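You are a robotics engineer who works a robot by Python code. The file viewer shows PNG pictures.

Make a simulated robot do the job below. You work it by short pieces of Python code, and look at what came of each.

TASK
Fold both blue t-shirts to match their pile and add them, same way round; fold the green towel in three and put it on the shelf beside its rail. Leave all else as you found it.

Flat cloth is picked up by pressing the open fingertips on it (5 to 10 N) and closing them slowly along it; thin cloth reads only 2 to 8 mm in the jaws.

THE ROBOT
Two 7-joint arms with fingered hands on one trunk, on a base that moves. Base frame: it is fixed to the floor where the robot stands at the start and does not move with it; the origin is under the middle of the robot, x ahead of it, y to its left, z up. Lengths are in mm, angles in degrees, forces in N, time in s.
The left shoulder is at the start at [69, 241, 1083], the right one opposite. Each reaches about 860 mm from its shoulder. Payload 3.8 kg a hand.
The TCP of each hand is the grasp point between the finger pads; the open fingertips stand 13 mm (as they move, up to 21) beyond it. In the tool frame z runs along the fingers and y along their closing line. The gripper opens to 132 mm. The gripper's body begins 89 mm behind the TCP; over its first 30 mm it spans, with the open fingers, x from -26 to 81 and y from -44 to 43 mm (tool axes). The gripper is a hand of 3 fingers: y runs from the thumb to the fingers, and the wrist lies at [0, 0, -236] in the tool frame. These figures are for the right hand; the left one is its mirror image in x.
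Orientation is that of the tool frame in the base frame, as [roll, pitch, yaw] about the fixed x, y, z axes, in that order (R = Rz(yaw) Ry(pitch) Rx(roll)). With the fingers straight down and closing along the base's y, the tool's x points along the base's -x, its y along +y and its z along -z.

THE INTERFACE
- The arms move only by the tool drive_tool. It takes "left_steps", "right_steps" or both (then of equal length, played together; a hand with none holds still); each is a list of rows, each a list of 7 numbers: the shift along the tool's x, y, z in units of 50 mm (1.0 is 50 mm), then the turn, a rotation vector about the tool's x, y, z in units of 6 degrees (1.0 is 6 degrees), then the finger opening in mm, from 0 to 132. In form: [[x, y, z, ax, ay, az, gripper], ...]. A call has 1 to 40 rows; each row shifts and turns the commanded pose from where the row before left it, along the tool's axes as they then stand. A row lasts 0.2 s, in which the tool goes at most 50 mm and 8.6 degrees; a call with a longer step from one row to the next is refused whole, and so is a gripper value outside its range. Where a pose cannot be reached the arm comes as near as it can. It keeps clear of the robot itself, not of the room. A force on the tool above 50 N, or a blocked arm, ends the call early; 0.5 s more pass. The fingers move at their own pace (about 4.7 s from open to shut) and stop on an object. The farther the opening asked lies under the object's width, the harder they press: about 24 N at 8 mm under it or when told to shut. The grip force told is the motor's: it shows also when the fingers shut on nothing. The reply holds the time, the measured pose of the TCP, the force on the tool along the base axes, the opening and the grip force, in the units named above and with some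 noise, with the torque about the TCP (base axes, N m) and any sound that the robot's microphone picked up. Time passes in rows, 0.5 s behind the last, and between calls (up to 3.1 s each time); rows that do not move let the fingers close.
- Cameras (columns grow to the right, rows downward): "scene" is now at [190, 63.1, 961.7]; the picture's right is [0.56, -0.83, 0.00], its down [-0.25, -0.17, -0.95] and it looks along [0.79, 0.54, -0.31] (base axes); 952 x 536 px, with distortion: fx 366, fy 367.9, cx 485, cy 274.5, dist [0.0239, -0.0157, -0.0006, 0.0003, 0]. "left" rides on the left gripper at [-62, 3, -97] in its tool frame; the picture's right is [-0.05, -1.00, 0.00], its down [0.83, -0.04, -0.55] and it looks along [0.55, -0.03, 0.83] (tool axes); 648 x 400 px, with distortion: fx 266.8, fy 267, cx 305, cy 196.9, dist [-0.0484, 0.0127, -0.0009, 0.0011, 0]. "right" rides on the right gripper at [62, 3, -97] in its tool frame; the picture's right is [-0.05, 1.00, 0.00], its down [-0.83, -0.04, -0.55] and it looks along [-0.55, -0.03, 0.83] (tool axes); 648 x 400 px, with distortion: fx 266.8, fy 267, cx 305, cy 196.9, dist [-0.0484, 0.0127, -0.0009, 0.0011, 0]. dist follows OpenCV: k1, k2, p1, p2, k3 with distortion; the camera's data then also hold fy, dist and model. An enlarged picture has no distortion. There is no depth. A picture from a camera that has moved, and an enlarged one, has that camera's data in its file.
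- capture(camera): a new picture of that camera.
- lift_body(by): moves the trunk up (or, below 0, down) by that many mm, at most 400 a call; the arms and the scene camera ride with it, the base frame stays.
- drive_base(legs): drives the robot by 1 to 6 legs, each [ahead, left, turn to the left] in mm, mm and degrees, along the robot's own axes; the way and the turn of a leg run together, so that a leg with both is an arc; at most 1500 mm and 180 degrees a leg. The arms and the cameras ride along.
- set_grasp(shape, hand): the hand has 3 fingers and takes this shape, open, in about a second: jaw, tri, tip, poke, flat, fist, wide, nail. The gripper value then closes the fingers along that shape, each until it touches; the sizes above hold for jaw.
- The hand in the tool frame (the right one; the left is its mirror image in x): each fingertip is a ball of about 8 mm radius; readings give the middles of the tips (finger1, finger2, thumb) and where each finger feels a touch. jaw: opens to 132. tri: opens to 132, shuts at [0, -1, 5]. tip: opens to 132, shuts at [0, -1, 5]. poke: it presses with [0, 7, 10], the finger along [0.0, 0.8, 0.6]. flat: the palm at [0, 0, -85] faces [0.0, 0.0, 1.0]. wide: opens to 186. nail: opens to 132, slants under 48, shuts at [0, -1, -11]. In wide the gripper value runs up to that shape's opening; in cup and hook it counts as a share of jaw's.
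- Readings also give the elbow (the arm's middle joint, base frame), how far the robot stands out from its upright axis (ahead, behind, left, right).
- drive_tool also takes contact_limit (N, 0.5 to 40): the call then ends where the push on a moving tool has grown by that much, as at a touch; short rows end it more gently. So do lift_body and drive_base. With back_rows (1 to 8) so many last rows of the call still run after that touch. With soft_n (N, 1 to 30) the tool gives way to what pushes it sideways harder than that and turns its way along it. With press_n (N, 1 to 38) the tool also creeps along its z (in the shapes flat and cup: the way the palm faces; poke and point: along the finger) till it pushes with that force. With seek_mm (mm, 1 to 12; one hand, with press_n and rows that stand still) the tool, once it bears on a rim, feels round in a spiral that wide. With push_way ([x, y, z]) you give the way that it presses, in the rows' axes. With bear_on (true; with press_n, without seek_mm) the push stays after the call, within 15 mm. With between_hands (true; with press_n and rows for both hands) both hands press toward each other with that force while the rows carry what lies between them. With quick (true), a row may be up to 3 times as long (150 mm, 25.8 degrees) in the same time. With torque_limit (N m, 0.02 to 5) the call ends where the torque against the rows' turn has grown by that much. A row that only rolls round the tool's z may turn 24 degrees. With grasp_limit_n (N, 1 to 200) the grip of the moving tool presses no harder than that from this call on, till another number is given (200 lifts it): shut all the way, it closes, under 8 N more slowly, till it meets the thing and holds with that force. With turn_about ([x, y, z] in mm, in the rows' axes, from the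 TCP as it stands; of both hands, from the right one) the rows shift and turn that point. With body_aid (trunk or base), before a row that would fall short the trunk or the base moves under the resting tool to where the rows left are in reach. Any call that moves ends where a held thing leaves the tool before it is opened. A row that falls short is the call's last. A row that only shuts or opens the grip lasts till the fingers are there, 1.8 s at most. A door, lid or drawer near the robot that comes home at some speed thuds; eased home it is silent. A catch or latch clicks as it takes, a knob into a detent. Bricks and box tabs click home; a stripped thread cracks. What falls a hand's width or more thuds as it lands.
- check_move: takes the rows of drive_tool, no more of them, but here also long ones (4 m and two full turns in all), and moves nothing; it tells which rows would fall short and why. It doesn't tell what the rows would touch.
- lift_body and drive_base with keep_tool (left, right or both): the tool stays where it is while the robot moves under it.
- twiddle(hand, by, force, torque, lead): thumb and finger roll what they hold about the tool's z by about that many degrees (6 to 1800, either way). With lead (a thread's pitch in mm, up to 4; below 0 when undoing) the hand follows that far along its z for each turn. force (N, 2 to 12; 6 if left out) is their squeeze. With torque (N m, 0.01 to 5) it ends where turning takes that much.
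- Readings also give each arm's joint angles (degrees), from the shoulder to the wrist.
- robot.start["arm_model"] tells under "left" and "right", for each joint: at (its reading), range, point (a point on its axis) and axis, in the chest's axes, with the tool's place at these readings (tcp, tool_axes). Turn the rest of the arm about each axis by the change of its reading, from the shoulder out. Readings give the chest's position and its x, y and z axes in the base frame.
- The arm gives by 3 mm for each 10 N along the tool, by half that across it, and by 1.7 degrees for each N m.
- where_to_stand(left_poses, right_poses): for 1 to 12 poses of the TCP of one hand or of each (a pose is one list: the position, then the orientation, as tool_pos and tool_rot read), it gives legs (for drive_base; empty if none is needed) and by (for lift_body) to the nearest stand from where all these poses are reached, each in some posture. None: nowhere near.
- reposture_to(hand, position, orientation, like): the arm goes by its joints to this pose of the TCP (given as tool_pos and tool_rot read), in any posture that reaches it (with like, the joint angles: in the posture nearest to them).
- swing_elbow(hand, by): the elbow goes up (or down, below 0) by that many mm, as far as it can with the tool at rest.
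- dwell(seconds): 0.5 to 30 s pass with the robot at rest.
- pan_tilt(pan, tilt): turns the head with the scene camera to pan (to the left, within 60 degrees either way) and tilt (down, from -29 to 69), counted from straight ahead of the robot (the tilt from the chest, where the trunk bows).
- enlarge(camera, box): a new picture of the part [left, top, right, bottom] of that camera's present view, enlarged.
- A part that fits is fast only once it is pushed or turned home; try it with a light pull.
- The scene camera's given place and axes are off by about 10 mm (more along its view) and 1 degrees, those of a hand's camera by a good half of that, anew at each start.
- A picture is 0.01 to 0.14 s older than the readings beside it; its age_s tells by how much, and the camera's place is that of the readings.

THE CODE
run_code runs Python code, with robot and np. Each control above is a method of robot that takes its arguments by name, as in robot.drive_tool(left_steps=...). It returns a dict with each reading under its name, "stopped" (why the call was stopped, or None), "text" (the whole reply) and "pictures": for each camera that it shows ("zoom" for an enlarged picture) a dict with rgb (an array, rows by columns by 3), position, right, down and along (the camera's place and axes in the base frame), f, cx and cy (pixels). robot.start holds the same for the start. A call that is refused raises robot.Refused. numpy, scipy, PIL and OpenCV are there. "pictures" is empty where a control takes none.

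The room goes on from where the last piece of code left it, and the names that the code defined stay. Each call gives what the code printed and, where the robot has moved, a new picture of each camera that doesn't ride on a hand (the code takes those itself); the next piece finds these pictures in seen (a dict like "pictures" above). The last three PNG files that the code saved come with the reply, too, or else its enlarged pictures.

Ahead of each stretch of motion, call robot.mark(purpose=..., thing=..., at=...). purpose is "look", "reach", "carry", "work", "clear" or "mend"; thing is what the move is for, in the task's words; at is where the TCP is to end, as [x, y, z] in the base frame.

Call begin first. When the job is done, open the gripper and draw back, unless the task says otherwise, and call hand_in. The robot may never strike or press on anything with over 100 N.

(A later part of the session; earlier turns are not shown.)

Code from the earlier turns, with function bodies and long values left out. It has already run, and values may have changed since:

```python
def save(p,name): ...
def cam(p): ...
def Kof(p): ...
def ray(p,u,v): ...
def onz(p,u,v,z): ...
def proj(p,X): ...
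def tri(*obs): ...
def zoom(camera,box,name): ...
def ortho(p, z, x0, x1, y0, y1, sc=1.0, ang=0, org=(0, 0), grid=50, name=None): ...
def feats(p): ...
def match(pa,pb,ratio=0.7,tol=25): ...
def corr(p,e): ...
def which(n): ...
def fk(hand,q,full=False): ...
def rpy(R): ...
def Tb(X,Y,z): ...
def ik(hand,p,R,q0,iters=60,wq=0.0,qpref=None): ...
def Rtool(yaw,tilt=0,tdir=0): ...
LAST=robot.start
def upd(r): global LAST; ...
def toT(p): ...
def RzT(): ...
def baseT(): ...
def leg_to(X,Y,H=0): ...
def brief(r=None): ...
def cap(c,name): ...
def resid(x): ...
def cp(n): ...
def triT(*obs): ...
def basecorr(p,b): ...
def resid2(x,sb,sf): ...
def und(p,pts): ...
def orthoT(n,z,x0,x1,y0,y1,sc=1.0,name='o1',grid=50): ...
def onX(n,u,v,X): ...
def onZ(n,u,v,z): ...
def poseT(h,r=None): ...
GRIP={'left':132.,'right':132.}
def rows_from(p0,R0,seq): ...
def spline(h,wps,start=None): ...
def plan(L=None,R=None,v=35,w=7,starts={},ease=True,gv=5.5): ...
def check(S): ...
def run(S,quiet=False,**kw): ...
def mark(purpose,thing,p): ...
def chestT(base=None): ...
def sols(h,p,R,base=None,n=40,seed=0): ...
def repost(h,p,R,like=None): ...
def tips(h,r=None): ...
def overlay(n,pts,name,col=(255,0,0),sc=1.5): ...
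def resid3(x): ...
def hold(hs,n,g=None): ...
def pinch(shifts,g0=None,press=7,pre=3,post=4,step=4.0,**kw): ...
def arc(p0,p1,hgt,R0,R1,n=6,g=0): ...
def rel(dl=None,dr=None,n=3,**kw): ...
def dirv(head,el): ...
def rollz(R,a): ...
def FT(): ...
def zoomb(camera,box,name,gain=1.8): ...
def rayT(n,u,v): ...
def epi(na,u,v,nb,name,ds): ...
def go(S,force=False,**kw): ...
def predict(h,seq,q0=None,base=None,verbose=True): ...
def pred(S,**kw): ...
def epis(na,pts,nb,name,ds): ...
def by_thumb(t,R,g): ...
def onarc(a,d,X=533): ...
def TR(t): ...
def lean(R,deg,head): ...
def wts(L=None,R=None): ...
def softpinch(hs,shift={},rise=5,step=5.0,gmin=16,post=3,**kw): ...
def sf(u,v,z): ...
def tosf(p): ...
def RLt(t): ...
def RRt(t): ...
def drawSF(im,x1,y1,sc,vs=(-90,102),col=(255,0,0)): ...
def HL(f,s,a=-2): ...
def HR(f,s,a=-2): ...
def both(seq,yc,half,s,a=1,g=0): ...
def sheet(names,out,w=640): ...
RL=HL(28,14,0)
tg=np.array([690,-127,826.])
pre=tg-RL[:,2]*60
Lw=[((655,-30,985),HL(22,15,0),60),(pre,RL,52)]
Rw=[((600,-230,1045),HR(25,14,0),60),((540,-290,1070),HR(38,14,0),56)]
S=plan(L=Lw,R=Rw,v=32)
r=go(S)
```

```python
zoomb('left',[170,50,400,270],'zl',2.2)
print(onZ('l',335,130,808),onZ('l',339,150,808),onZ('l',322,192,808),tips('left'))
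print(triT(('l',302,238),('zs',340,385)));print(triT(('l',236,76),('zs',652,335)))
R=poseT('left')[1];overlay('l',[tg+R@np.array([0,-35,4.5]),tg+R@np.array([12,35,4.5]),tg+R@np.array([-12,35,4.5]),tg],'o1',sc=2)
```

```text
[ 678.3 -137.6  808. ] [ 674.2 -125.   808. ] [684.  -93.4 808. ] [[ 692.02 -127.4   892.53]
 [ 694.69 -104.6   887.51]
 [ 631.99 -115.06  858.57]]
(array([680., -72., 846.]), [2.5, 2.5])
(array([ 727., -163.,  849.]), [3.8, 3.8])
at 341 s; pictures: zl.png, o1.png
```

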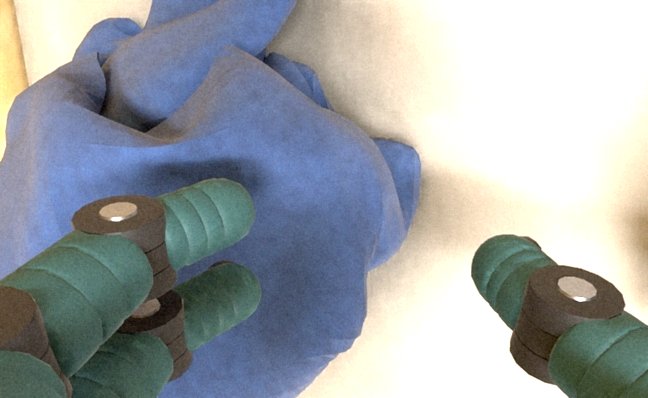

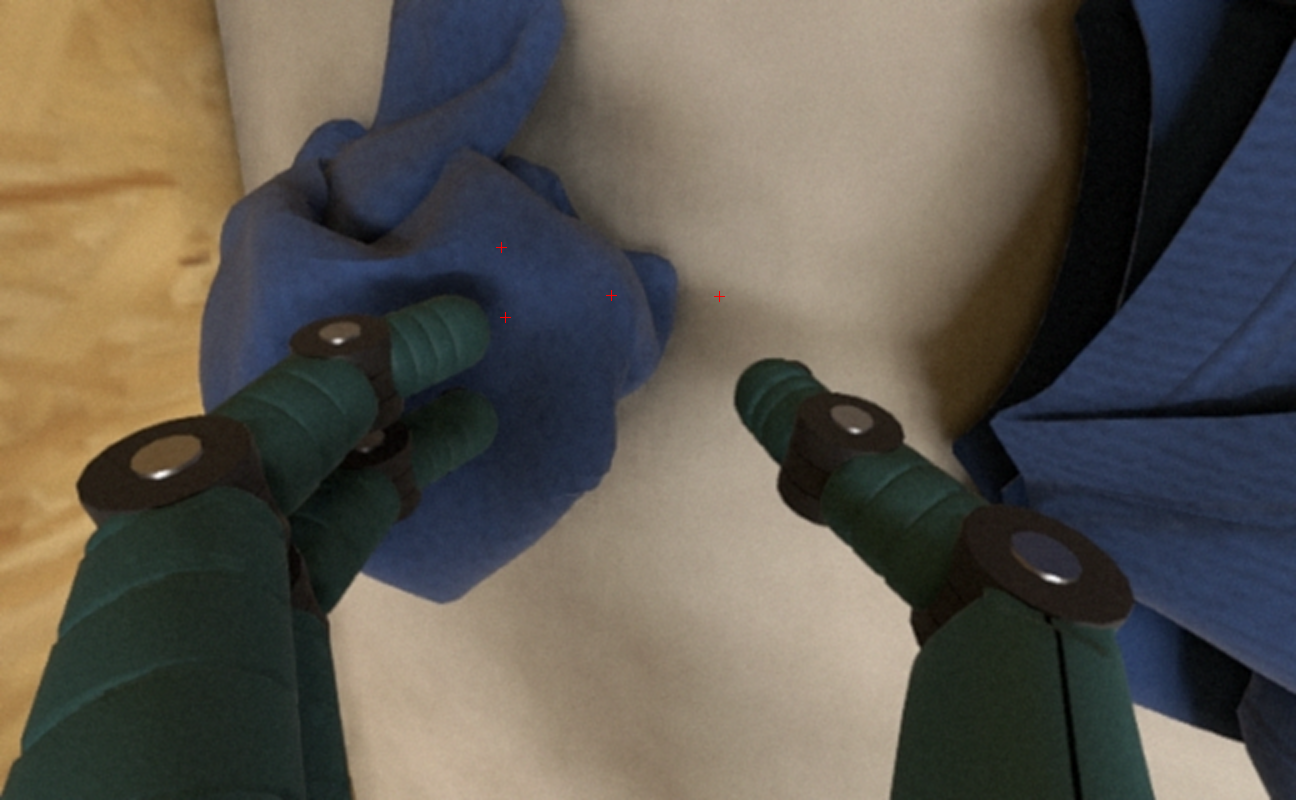

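```python
tg=np.array([686,-128,829.])
S=plan(L=[(tg,RL,40)],v=18);pred(S)
r=go(S,contact_limit=6);cap('left','l');print(tips('left'))
```

```text
left max err 0.1 lowest elbow [ 454.  201. 1028.] end elbow [ 454.  201. 1028.] end q [ 100.   26.  -67.   77. -125.   70. -109.]
t 343.5 stopped None baseT [ 50.3  -29.32  -0.6 ] chest [93.8, -13.6, 1091.8]
  left T [ 685.4 -128.3  829.1] z [ 0.46 -0.24 -0.86] y [0.88 0.   0.47] F [-0.39 -0.43  0.5 ] gap 39.5 grip 0.0 q [100.5, 25.8, -67.3, 76.8, -125.6, 69.6, -108.1] elb [ 454.  201. 1029.]
  right T [ 537.6 -292.2 1070.6] z [ 0.6   0.24 -0.76] y [ 0.79 -0.    0.62] F [ 0.51  1.02 -0.1 ] gap 56.7 grip 0.1 q [73.7, 101.7, -18.4, 128.8, 94.8, -70.3, 52.9] elb [ 215. -572. 1167.]
[[ 710.8  -140.48  841.03]
 [ 714.   -117.76  835.46]
 [ 661.93 -129.    812.5 ]]
at 344 s; pictures: scene, l.png
```

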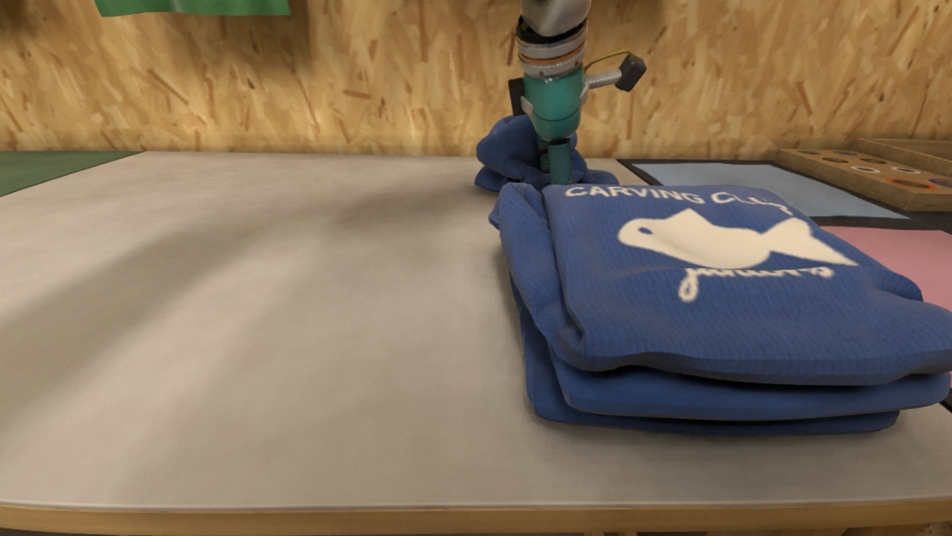

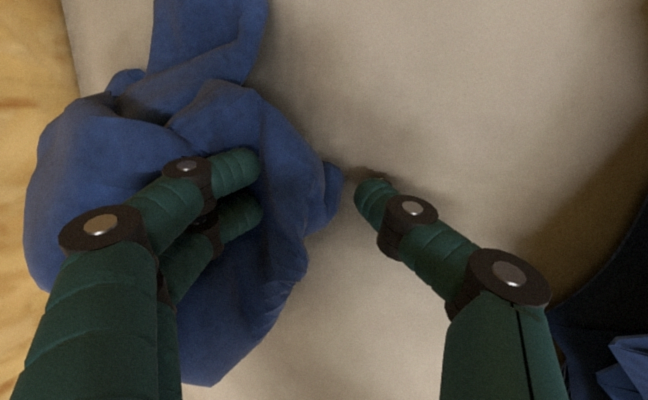

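```python
r=softpinch(['left'],shift={'left':(0,0,-5)},rise=5)
mark('carry','second blue t-shirt to the free part of the table',(600,0,1100))
if LAST['left_finger_gap']>3:
    S=plan(L=[((672,-105,900),HL(30,14,0),0),((640,-20,1020),HL(36,14,0),0)],v=26);pred(S);r=go(S)
cap('left','l');cap('right','r');None
```

```text
t 346.3 stopped None baseT [ 50.3  -29.32  -0.6 ] chest [93.9, -13.6, 1091.7]
  left T [ 685.  -128.5  831.9] z [ 0.46 -0.24 -0.85] y [0.88 0.01 0.47] F [ 0.23 -0.35 -0.4 ] gap 10.9 grip 24.0 q [100.7, 25.9, -67.2, 77.1, -125.4, 69.8, -108.0] elb [ 455.  201. 1031.]
  right T [ 537.8 -292.2 1070.5] z [ 0.6   0.24 -0.76] y [ 0.79 -0.    0.62] F [0.39 0.94 0.  ] gap 56.7 grip 0.1 q [73.7, 101.7, -18.4, 128.8, 94.8, -70.3, 52.9] elb [ 215. -572. 1167.]
left max err 0.2 lowest elbow [ 455.  205. 1037.] end elbow [ 440.  317. 1121.] end q [ 109.   50.  -56.  107. -115.   85. -105.]
t 348.8 stopped None baseT [ 50.3  -29.32  -0.6 ] chest [94.0, -13.6, 1091.5]
  left T [ 641.1  -19.  1020.2] z [ 0.57 -0.24 -0.79] y [ 0.81 -0.01  0.58] F [ 0.22 -0.45  0.  ] gap 10.4 grip 23.8 q [108.4, 49.9, -55.2, 106.5, -114.7, 85.2, -106.0] elb [ 440.  316. 1119.]
  right T [ 537.7 -292.3 1070.5] z [ 0.6   0.24 -0.76] y [ 0.79 -0.    0.62] F [0.49 0.92 0.  ] gap 56.7 grip 0.0 q [73.7, 101.7, -18.3, 128.7, 94.9, -70.3, 52.8] elb [ 215. -572. 1167.]
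at 350 s; pictures: scene, l.png, r.png
```

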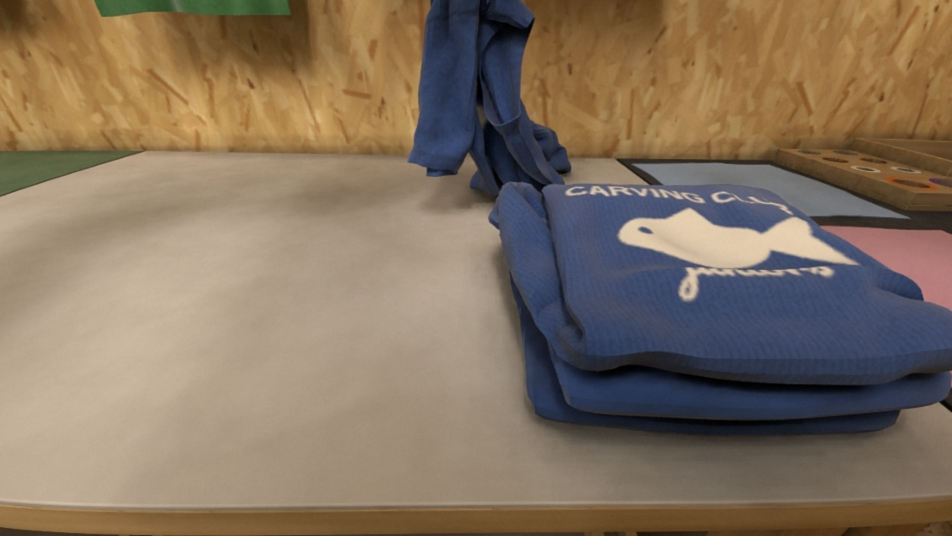

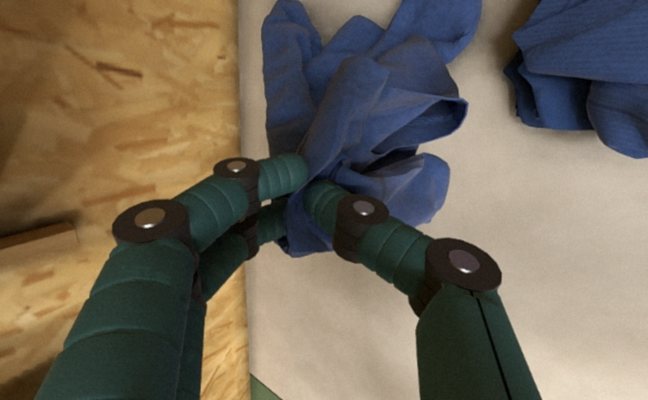

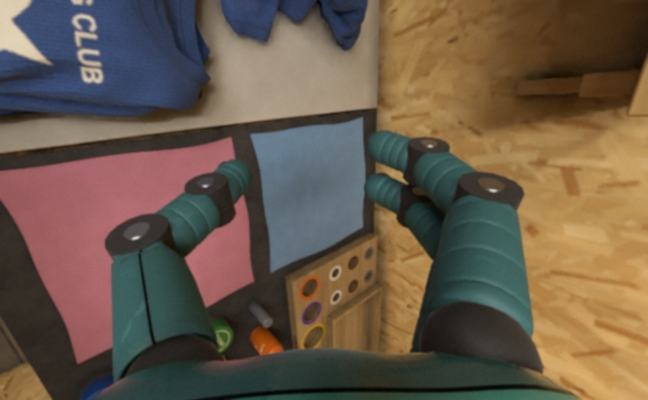

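```python
S=plan(L=[((640,70,1150),HL(46,14,0),0),((630,120,1290),HL(60,14,0),0),((620,130,1410),HL(72,14,0),0)],v=34);pred(S)
mark('carry','second blue t-shirt to the free part of the table',(620,130,1410))
r=go(S)
print(LAST['head pan, tilt'],LAST['trunk travel left (down, up)'],LAST['stands out'])
```

```text
left max err 0.3 lowest elbow [ 436.  326. 1125.] end elbow [ 361.  380. 1256.] end q [ 134.   69.  -39.   96. -111.   89. -134.]
t 353.2 stopped None baseT [ 50.3  -29.32  -0.6 ] chest [93.9, -13.6, 1091.5]
  left T [ 620.8  131.  1410.2] z [ 0.92 -0.24 -0.3 ] y [0.31 0.   0.95] F [ 0.63 -0.94 -0.4 ] gap 10.1 grip 23.8 q [133.8, 68.7, -38.8, 95.7, -111.4, 88.8, -134.1] elb [ 361.  380. 1256.]
  right T [ 537.7 -292.1 1070.6] z [ 0.6   0.24 -0.76] y [ 0.79 -0.    0.62] F [ 0.37  0.84 -0.1 ] gap 56.7 grip 0.0 q [73.8, 101.7, -18.3, 128.7, 94.8, -70.3, 52.9] elb [ 216. -572. 1167.]
[0.0, 29.9] [-392.0, 90.0] [590.0, 280.0, 490.0, 610.0]
at 353 s; pictures: scene
```

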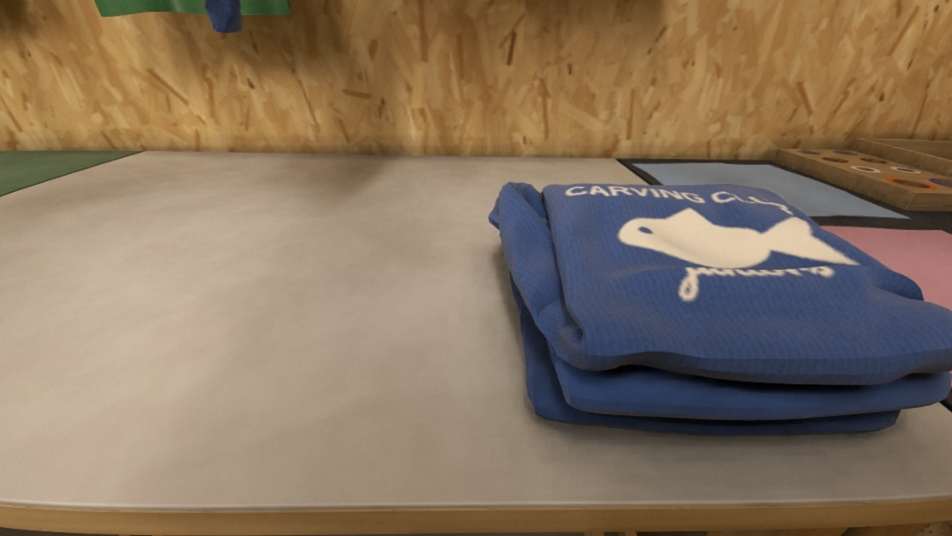

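```python
r=upd(robot.drive_base(legs=[leg_to(-10,310,0)]))
r=upd(robot.pan_tilt(pan=10,tilt=-22));brief(r)
cap('scene','s');cap('left','l');cap('right','r');None
```

```text
t 361.9 stopped None baseT [ -8.84 303.74   0.3 ] chest [-33.6, 305.2, 1091.5]
  left T [ 556.4  475.4 1410.1] z [ 0.93 -0.23 -0.3 ] y [0.31 0.01 0.95] F [ 0.55 -0.82 -0.5 ] gap 10.1 grip 24.1 q [133.8, 68.7, -38.8, 95.9, -111.5, 88.7, -134.0] elb [ 293.  721. 1256.]
  right T [ 479.3   51.7 1070.6] z [ 0.6   0.25 -0.76] y [0.79 0.01 0.62] F [ 0.35  0.74 -0.1 ] gap 56.7 grip 0.0 q [73.8, 101.7, -18.3, 128.7, 94.8, -70.3, 52.9] elb [ 161. -232. 1167.]
at 363 s; pictures: scene, s.png, l.png, r.png
```

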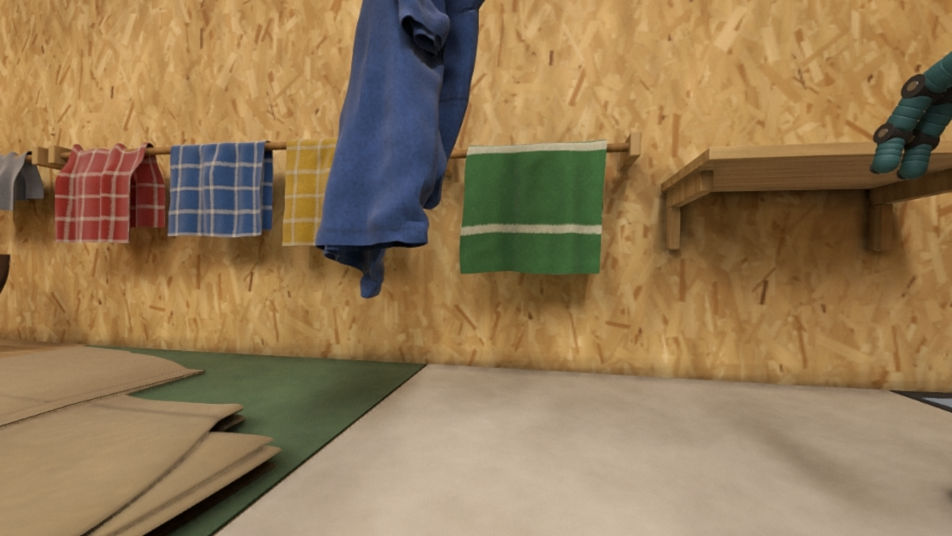

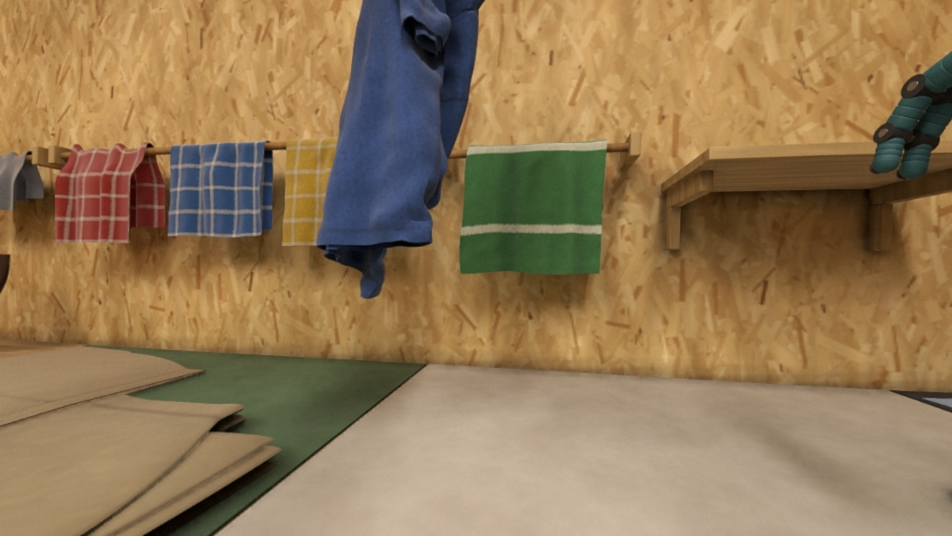

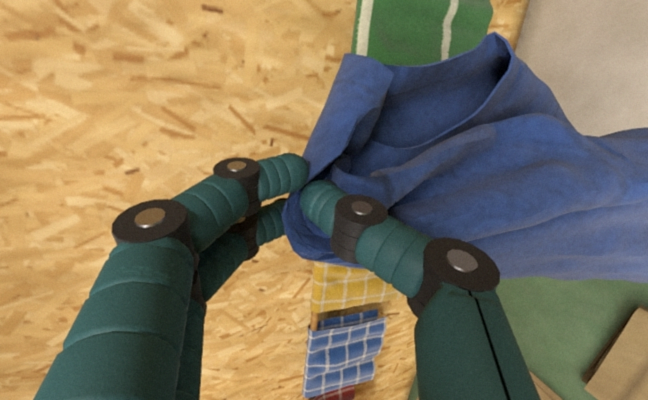

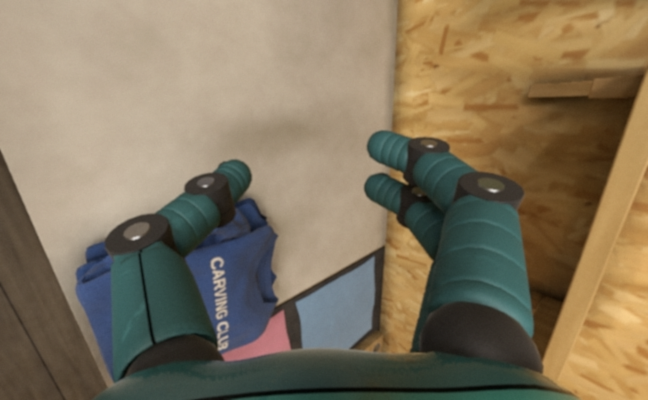

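```python
zoomb('scene',[260,0,560,310],'zs',2.2);zoomb('left',[260,10,648,300],'zl',2.0)
p=cp('s');print(toT(p['position']),RzT().T@np.array(p['along']))
print(onX('s',370,295,556),onX('s',370,245,520),onX('s',425,45,520),onX('s',470,0,556))
```

```text
[ 165.76  328.88 1005.81] [ 0.99  0.17 -0.01]
[556. 527. 976.] [ 520.  509. 1030.] [ 520.  452. 1228.] [ 556.  415. 1294.]
at 363 s; pictures: zs.png, zl.png
```

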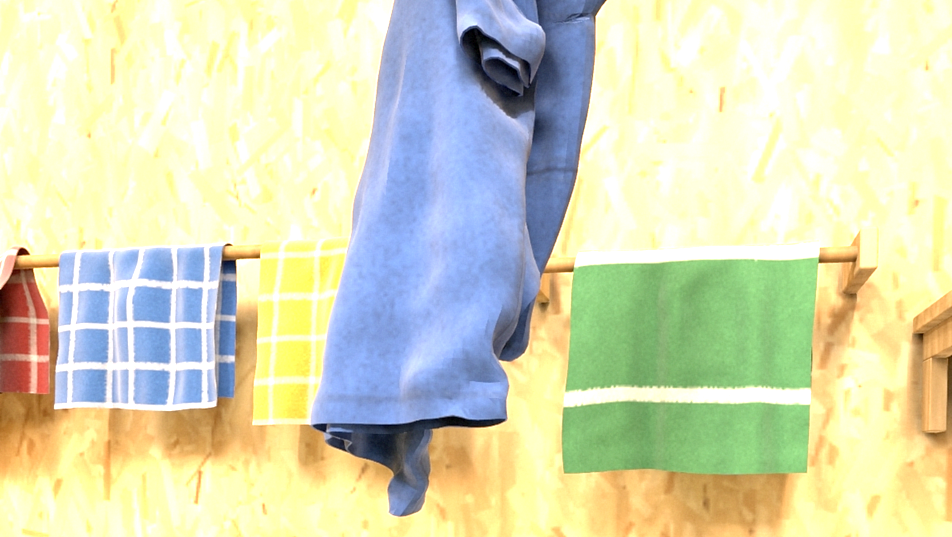

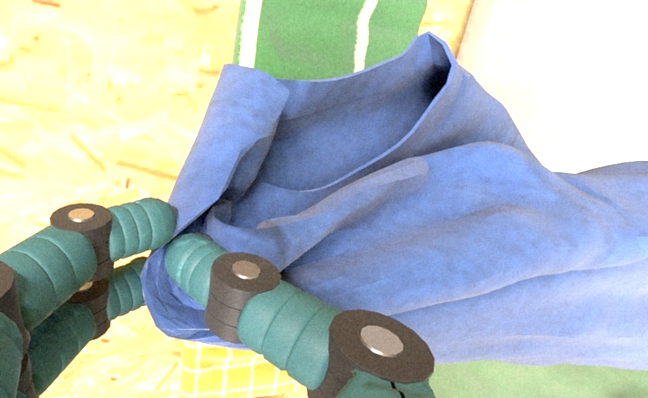

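```python
print(triT(('zl',430,35),('zs',606,2)))
for X in (540,570,600): print(X,onX('zs',578,168,X),onX('zs',528,172,X),onX('zs',510,358,X))
o,w=epi('zs',578,168,'zl','zl',list(range(400,560,20)));print(o,w)
```

```text
(array([ 573.,  398., 1304.]), [3.6, 3.6])
540 [ 540.  411. 1183.] [ 540.  442. 1182.] [ 540.  452. 1071.]
570 [ 570.  418. 1197.] [ 570.  451. 1197.] [ 570.  462. 1076.]
600 [ 600.  425. 1211.] [ 600.  460. 1211.] [ 600.  472. 1082.]
[ 165.76  328.88 1005.81] [0.89 0.2  0.42]
at 363 s; pictures: zle.png
```

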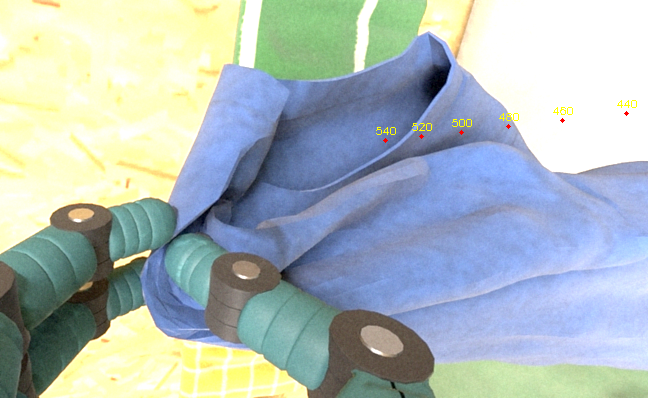

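```python
RR=HR(12,72,0);print(RR.round(2))
tg=np.array([591,440,1205.]);pre=tg-RR[:,2]*85
S=plan(R=[((530,200,1180),HR(24,45,0),56),(pre,RR,56)],v=36,w=7);pred(S)
mark('reach','other shoulder of the second blue t-shirt',tg)
r=go(S);cap('scene','s');cap('right','r');zoomb('scene',[380,0,620,220],'zs',1.8);None
```

```text
[[-0.2   0.98  0.06]
 [ 0.31 -0.    0.95]
 [ 0.93  0.21 -0.3 ]]
right max err 0.0 lowest elbow [ 390.   -6. 1110.] end elbow [ 390.   -6. 1110.] end q [107.  41. -26.  71. 111. -71.  46.]
t 366.3 stopped None baseT [ -8.84 303.74   0.3 ] chest [-33.7, 305.1, 1091.7]
  left T [ 556.2  475.3 1410.2] z [ 0.93 -0.23 -0.3 ] y [0.31 0.01 0.95] F [ 0.67 -0.75 -0.5 ] gap 10.1 grip 24.3 q [133.7, 68.7, -38.8, 95.9, -111.5, 88.7, -134.0] elb [ 293.  721. 1256.]
  right T [ 585.8  359.9 1231.4] z [ 0.07  0.95 -0.3 ] y [ 0.98 -0.    0.21] F [-0.18  0.14 -0.6 ] gap 56.7 grip 0.1 q [107.1, 40.9, -26.1, 71.0, 110.9, -70.9, 46.3] elb [ 390.   -6. 1111.]
at 366 s; pictures: scene, s.png, r.png, zs.png
```

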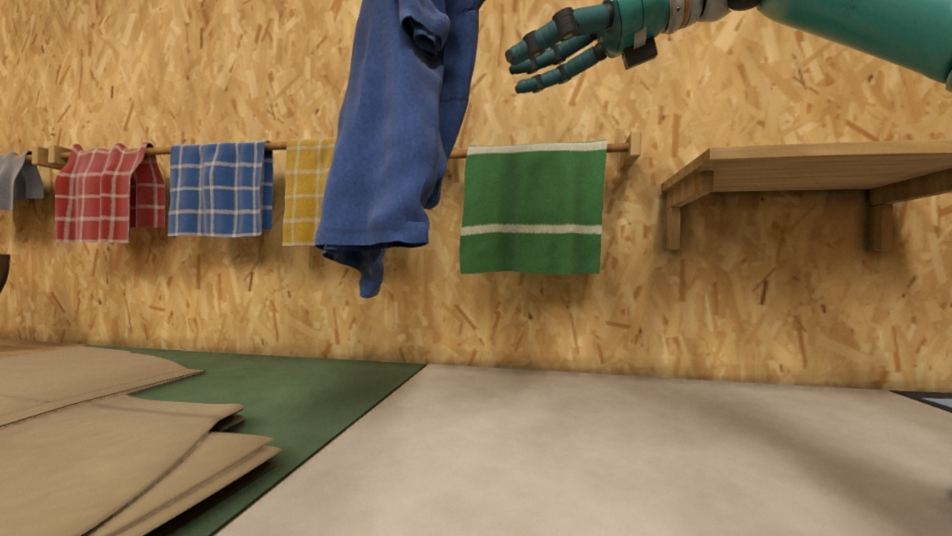

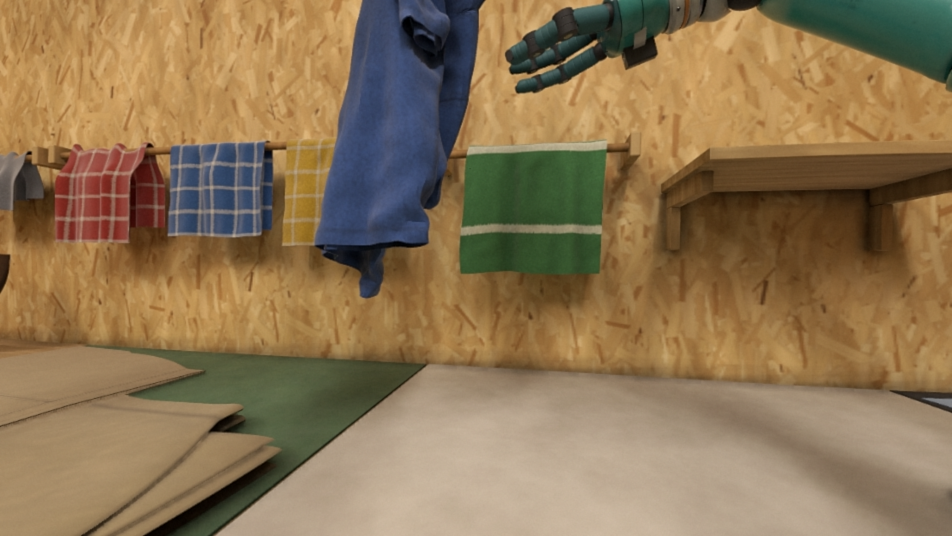

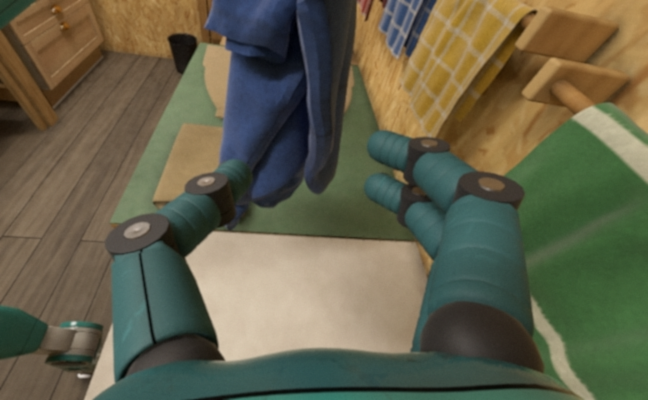

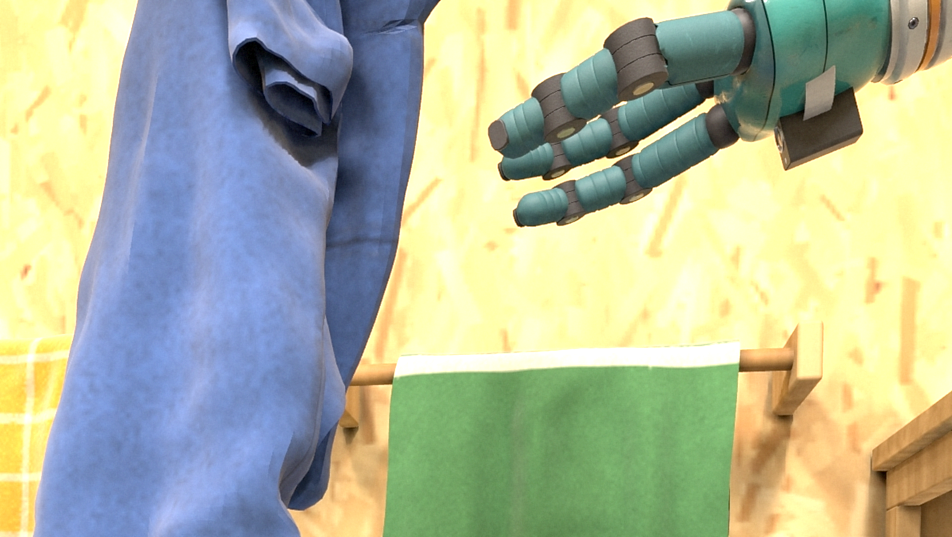

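```python
zoomb('right',[200,0,420,220],'zr',2.0);o,w=epi('zs',396,240,'zr','zr',list(range(420,560,20)));print(o,w)
```

```text
[ 165.76  328.88 1006.1 ] [0.89 0.2  0.42]
at 366 s; pictures: zr.png, zre.png
```

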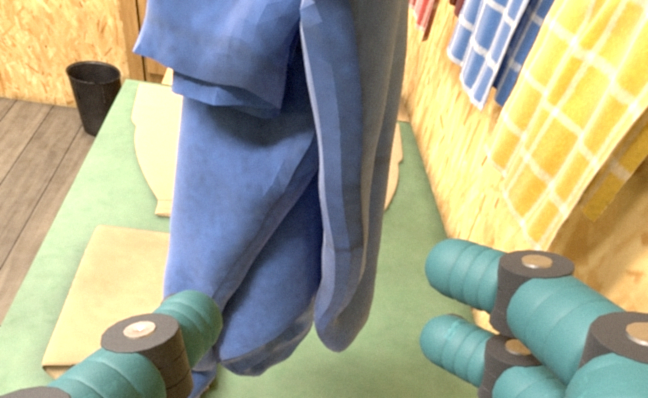

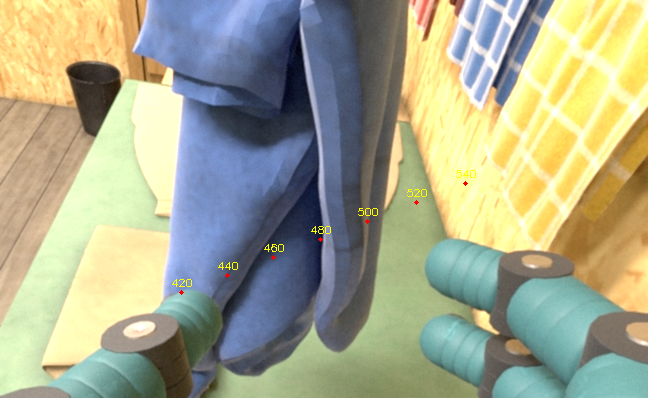

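```python
tg=np.array([601,438,1208.])
S=plan(R=[(tg-RR[:,2]*35,RR,46),(tg,RR,42)],v=20);pred(S)
r=go(S);cap('scene','s');cap('right','r');zoomb('scene',[380,0,620,220],'zs',1.8);None
```

```text
right max err 0.1 lowest elbow [ 391.    0. 1111.] end elbow [ 398.   52. 1111.] end q [110.  31. -30.  63. 107. -66.  44.]
t 368.0 stopped None baseT [ -8.84 303.74   0.3 ] chest [-33.6, 305.1, 1091.7]
  left T [ 556.4  475.3 1410.1] z [ 0.93 -0.23 -0.3 ] y [0.31 0.01 0.95] F [ 0.55 -0.31 -0.8 ] gap 10.1 grip 23.8 q [133.7, 68.7, -38.8, 95.9, -111.5, 88.7, -134.0] elb [ 293.  721. 1256.]
  right T [ 600.4  437.2 1207.2] z [ 0.06  0.95 -0.3 ] y [0.98 0.   0.21] F [-0.02  0.41 -0.5 ] gap 43.2 grip 0.1 q [110.0, 31.1, -29.7, 63.3, 106.1, -66.2, 43.9] elb [ 398.   52. 1109.]
at 368 s; pictures: scene, s.png, r.png, zs.png
```

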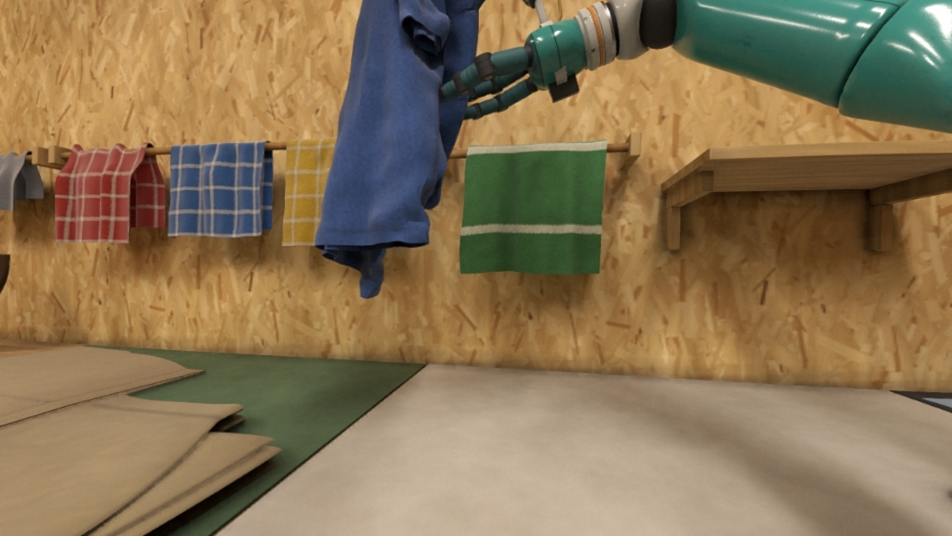

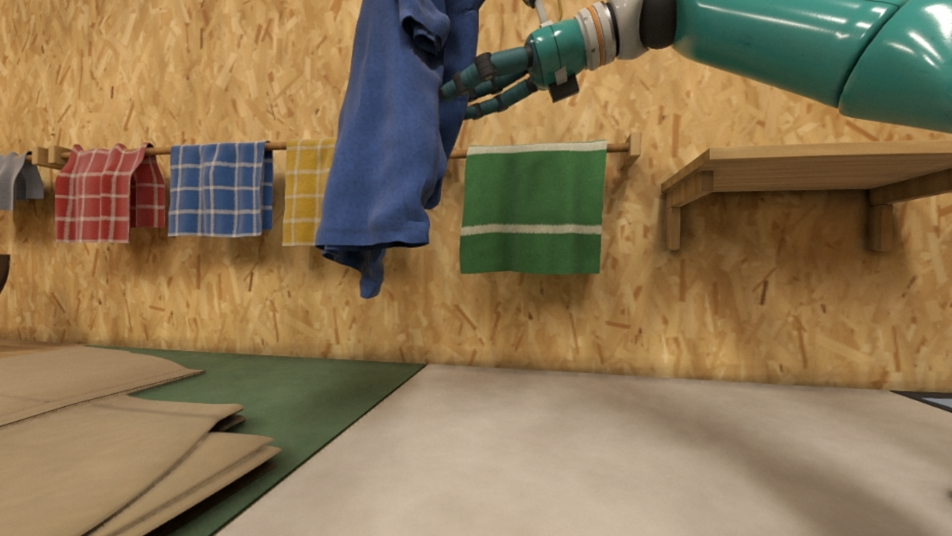

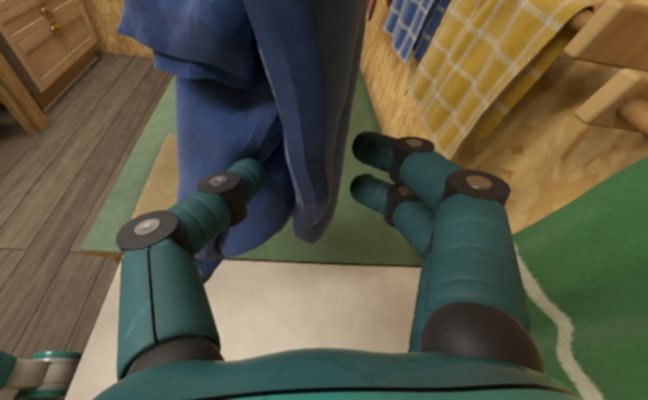

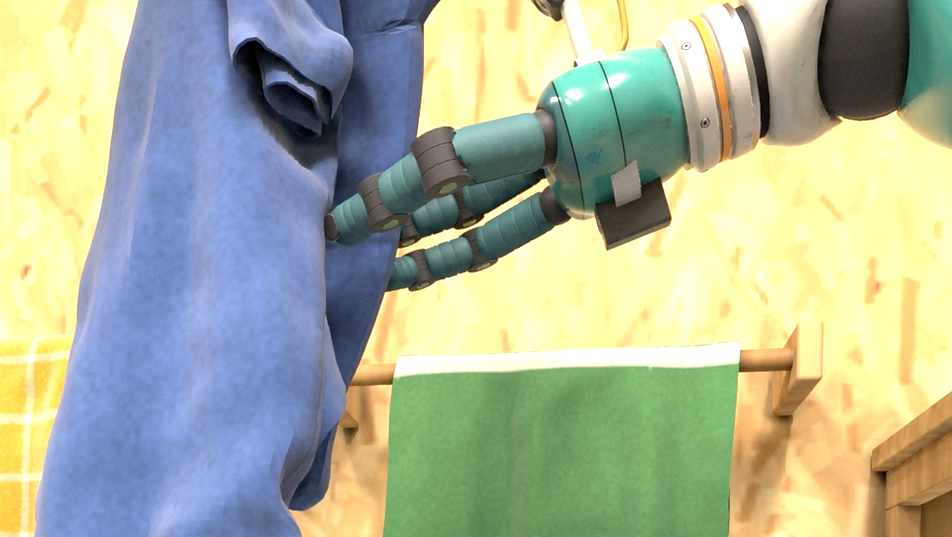

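```python
def closeon(h,adv=3,step=5.5,post=4,**kw):
    p,R=poseT(h);G0=GRIP[h];gs=list(np.arange(G0-step,10,-step))+[0]*post
    return run({h:[(p+R[:,2]*adv*min(1,(i+1)/3),R,g) for i,g in enumerate(gs)]},**kw)
r=closeon('right',4);cap('right','r');print(LAST['right_fingertips'])
```

```text
t 370.8 stopped None baseT [ -8.84 303.74   0.3 ] chest [-33.6, 305.1, 1091.7]
  left T [ 556.4  475.4 1410. ] z [ 0.93 -0.23 -0.3 ] y [0.31 0.01 0.95] F [ 0.69 -0.65 -0.7 ] gap 10.1 grip 24.4 q [133.7, 68.7, -38.8, 95.9, -111.5, 88.7, -134.0] elb [ 293.  721. 1256.]
  right T [ 600.8  441.2 1206.3] z [ 0.06  0.95 -0.3 ] y [0.98 0.   0.21] F [ 0.02  0.61 -0.1 ] gap 7.0 grip 23.4 q [110.2, 30.6, -29.8, 62.9, 105.9, -66.0, 43.8] elb [ 399.   55. 1109.]
[[12.3, 7.3, 2.8], [-11.7, 7.6, 3.1], [0.2, -5.0, 1.2]]
at 371 s; pictures: scene, r.png
```

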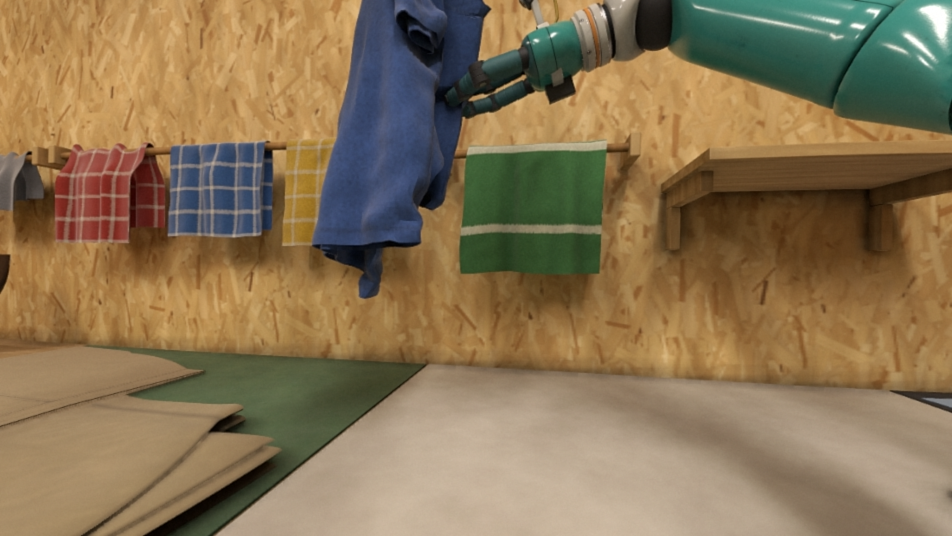

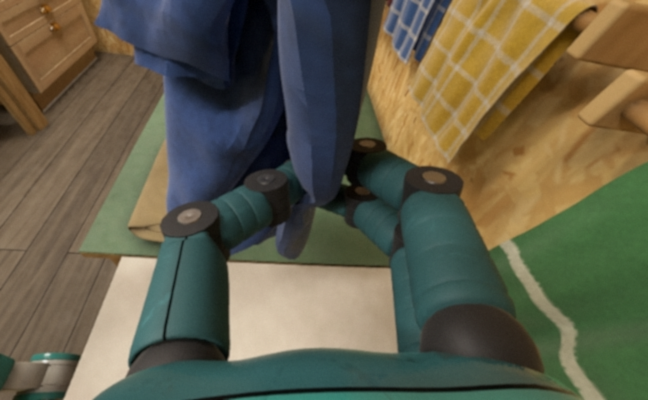

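```python
Lw=[((572,495,1345),HL(50,32,0),0),((585,415,1262),HL(24,58,0),0),((586,405,1245),HL(18,66,0),40),((580,480,1215),HL(12,72,0),54)]
Rw=[((596,325,1285),HR(34,46,0),0),((590,262,1372),HR(60,16,0),0),((590,258,1382),HR(63,13,0),0),((590,256,1386),HR(64,12,0),0)]
S=plan(L=Lw,R=Rw,v=28,w=7);P=pred(S)
print([round(np.linalg.norm(a[0]-b[0])) for a,b in zip(S['left'],S['right'])])
mark('work','spread the second blue t-shirt by its shoulders',Rw[-1][0])
r=go(S);cap('scene','s');cap('left','l');cap('right','r');None
```

```text
left max err 0.2 lowest elbow [ 331.  735. 1102.] end elbow [ 331.  735. 1102.] end q [  96.   61.  -17.   66.  -52.   89. -149.]
right max err 0.2 lowest elbow [ 398.   46. 1117.] end elbow [ 327.  -12. 1291.] end q [143.  52. -52.  82.  66. -90.  53.]
[204, 191, 184, 179, 179, 182, 182, 179, 178, 181, 186, 189, 191, 193, 194, 195, 197, 198, 201, 217, 243, 269, 282]
t 376.6 stopped None baseT [ -8.84 303.74   0.3 ] chest [-33.6, 305.1, 1091.5]
  left T [ 579.7  480.1 1215.6] z [ 0.06 -0.95 -0.3 ] y [0.98 0.   0.21] F [ 0.47 -0.2  -0.1 ] gap 53.3 grip 0.2 q [96.5, 60.6, -16.7, 65.3, -52.9, 89.3, -148.2] elb [ 332.  734. 1101.]
  right T [ 591.2  255.3 1385.4] z [ 0.88  0.21 -0.43] y [ 0.44 -0.01  0.9 ] F [ 0.55  1.22 -1.3 ] gap 2.9 grip 24.0 q [142.5, 51.8, -51.2, 82.2, 66.1, -90.3, 52.9] elb [ 328.  -12. 1289.]
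at 378 s; pictures: scene, s.png, l.png, r.png
```

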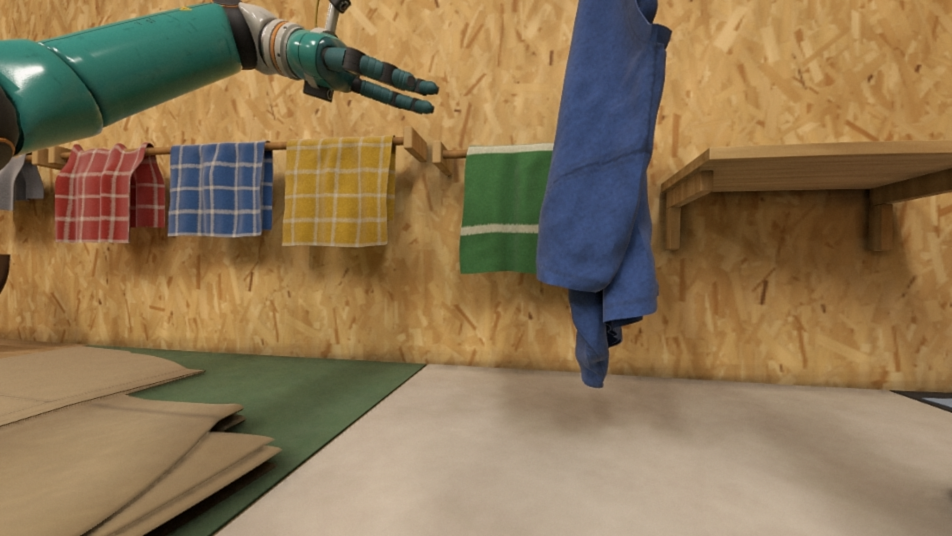

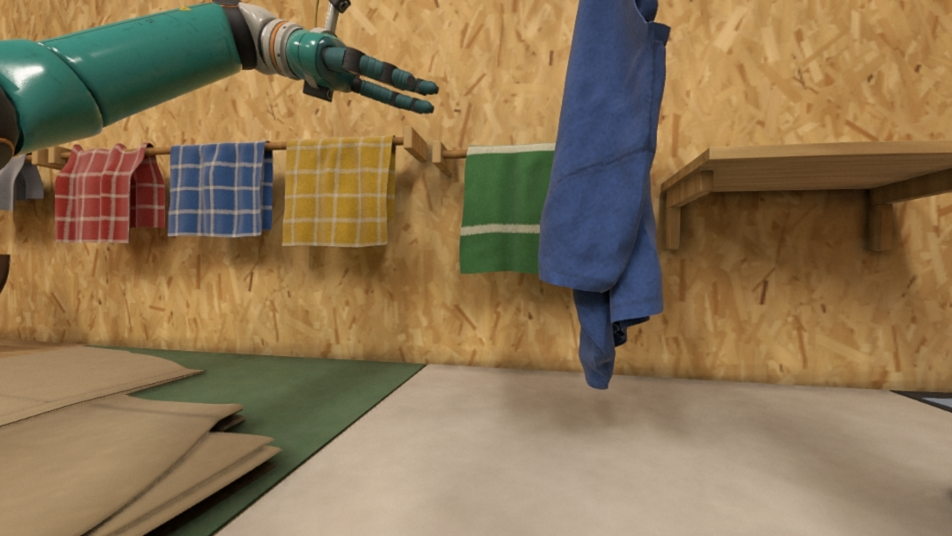

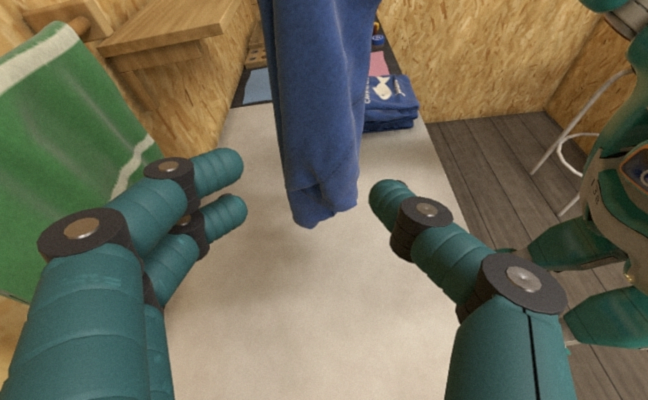

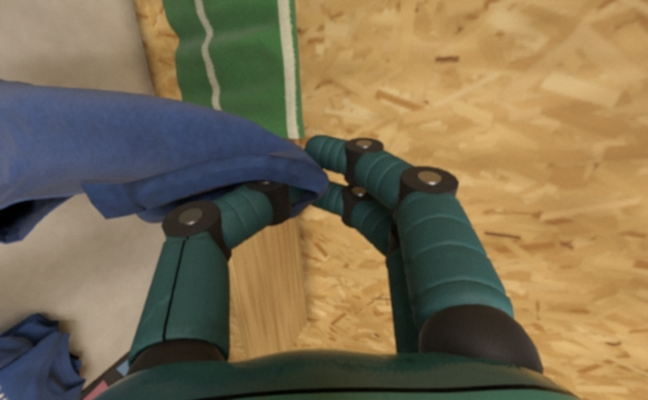

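```python
zoomb('right',[150,90,410,260],'zr',2.4);zoomb('scene',[500,0,720,300],'zs',2.0);zoomb('left',[200,0,440,240],'zl',2.2);print(LAST['right_fingertips'])
```

```text
[[12.0, 6.2, 4.0], [-11.6, 5.8, 3.8], [0.2, -5.0, 1.2]]
at 383 s; pictures: zr.png, zs.png, zl.png
```

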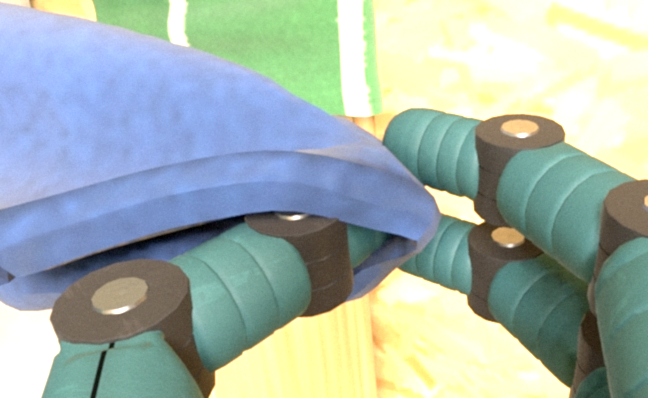

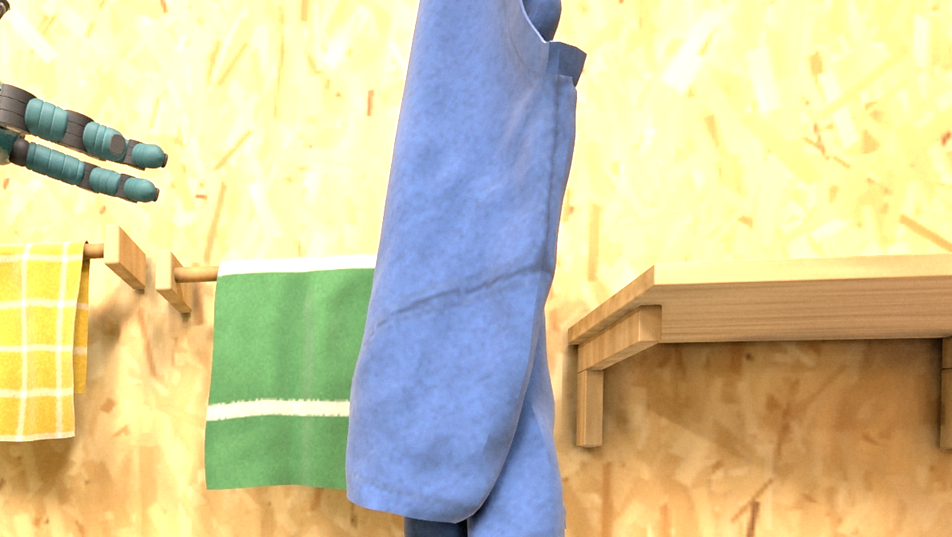

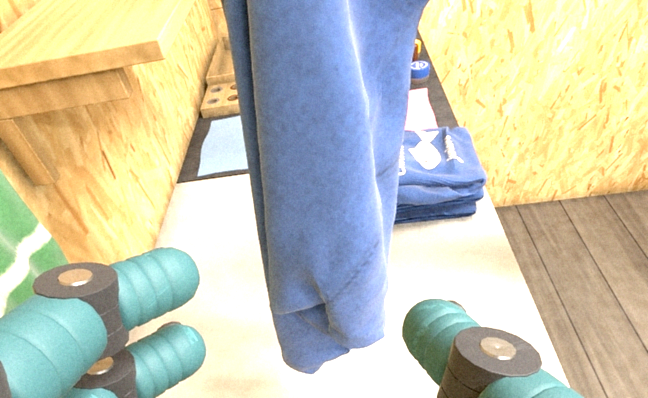

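```python
print(triT(('zs',545,268),('zl',384,235)));print(triT(('zs',372,327),('zl',325,303)));print(triT(('zs',347,495),('zl',328,335)),triT(('zs',470,518),('zl',383,340)))
o,w=epis('zs',[(545,268),(372,327),(347,495),(470,518)],'zl','zl',list(range(360,520,20))) or (0,0)
```

```text
(array([ 528.,  258., 1093.]), [30.1, 30.1])
(array([ 584.,  338., 1091.]), [17.8, 17.8])
(array([ 591.,  332., 1004.]), [8.1, 8.1]) (array([541., 287., 977.]), [19.8, 19.8])
(545, 268) [ 166.  329. 1006.] [ 0.93 -0.23  0.29]
(372, 327) [ 166.  329. 1006.] [ 0.97 -0.01  0.23]
(347, 495) [ 166.  329. 1006.] [ 1.    0.02 -0.02]
(470, 518) [ 166.  329. 1006.] [ 0.99 -0.15 -0.05]
at 383 s; pictures: zle.png
```

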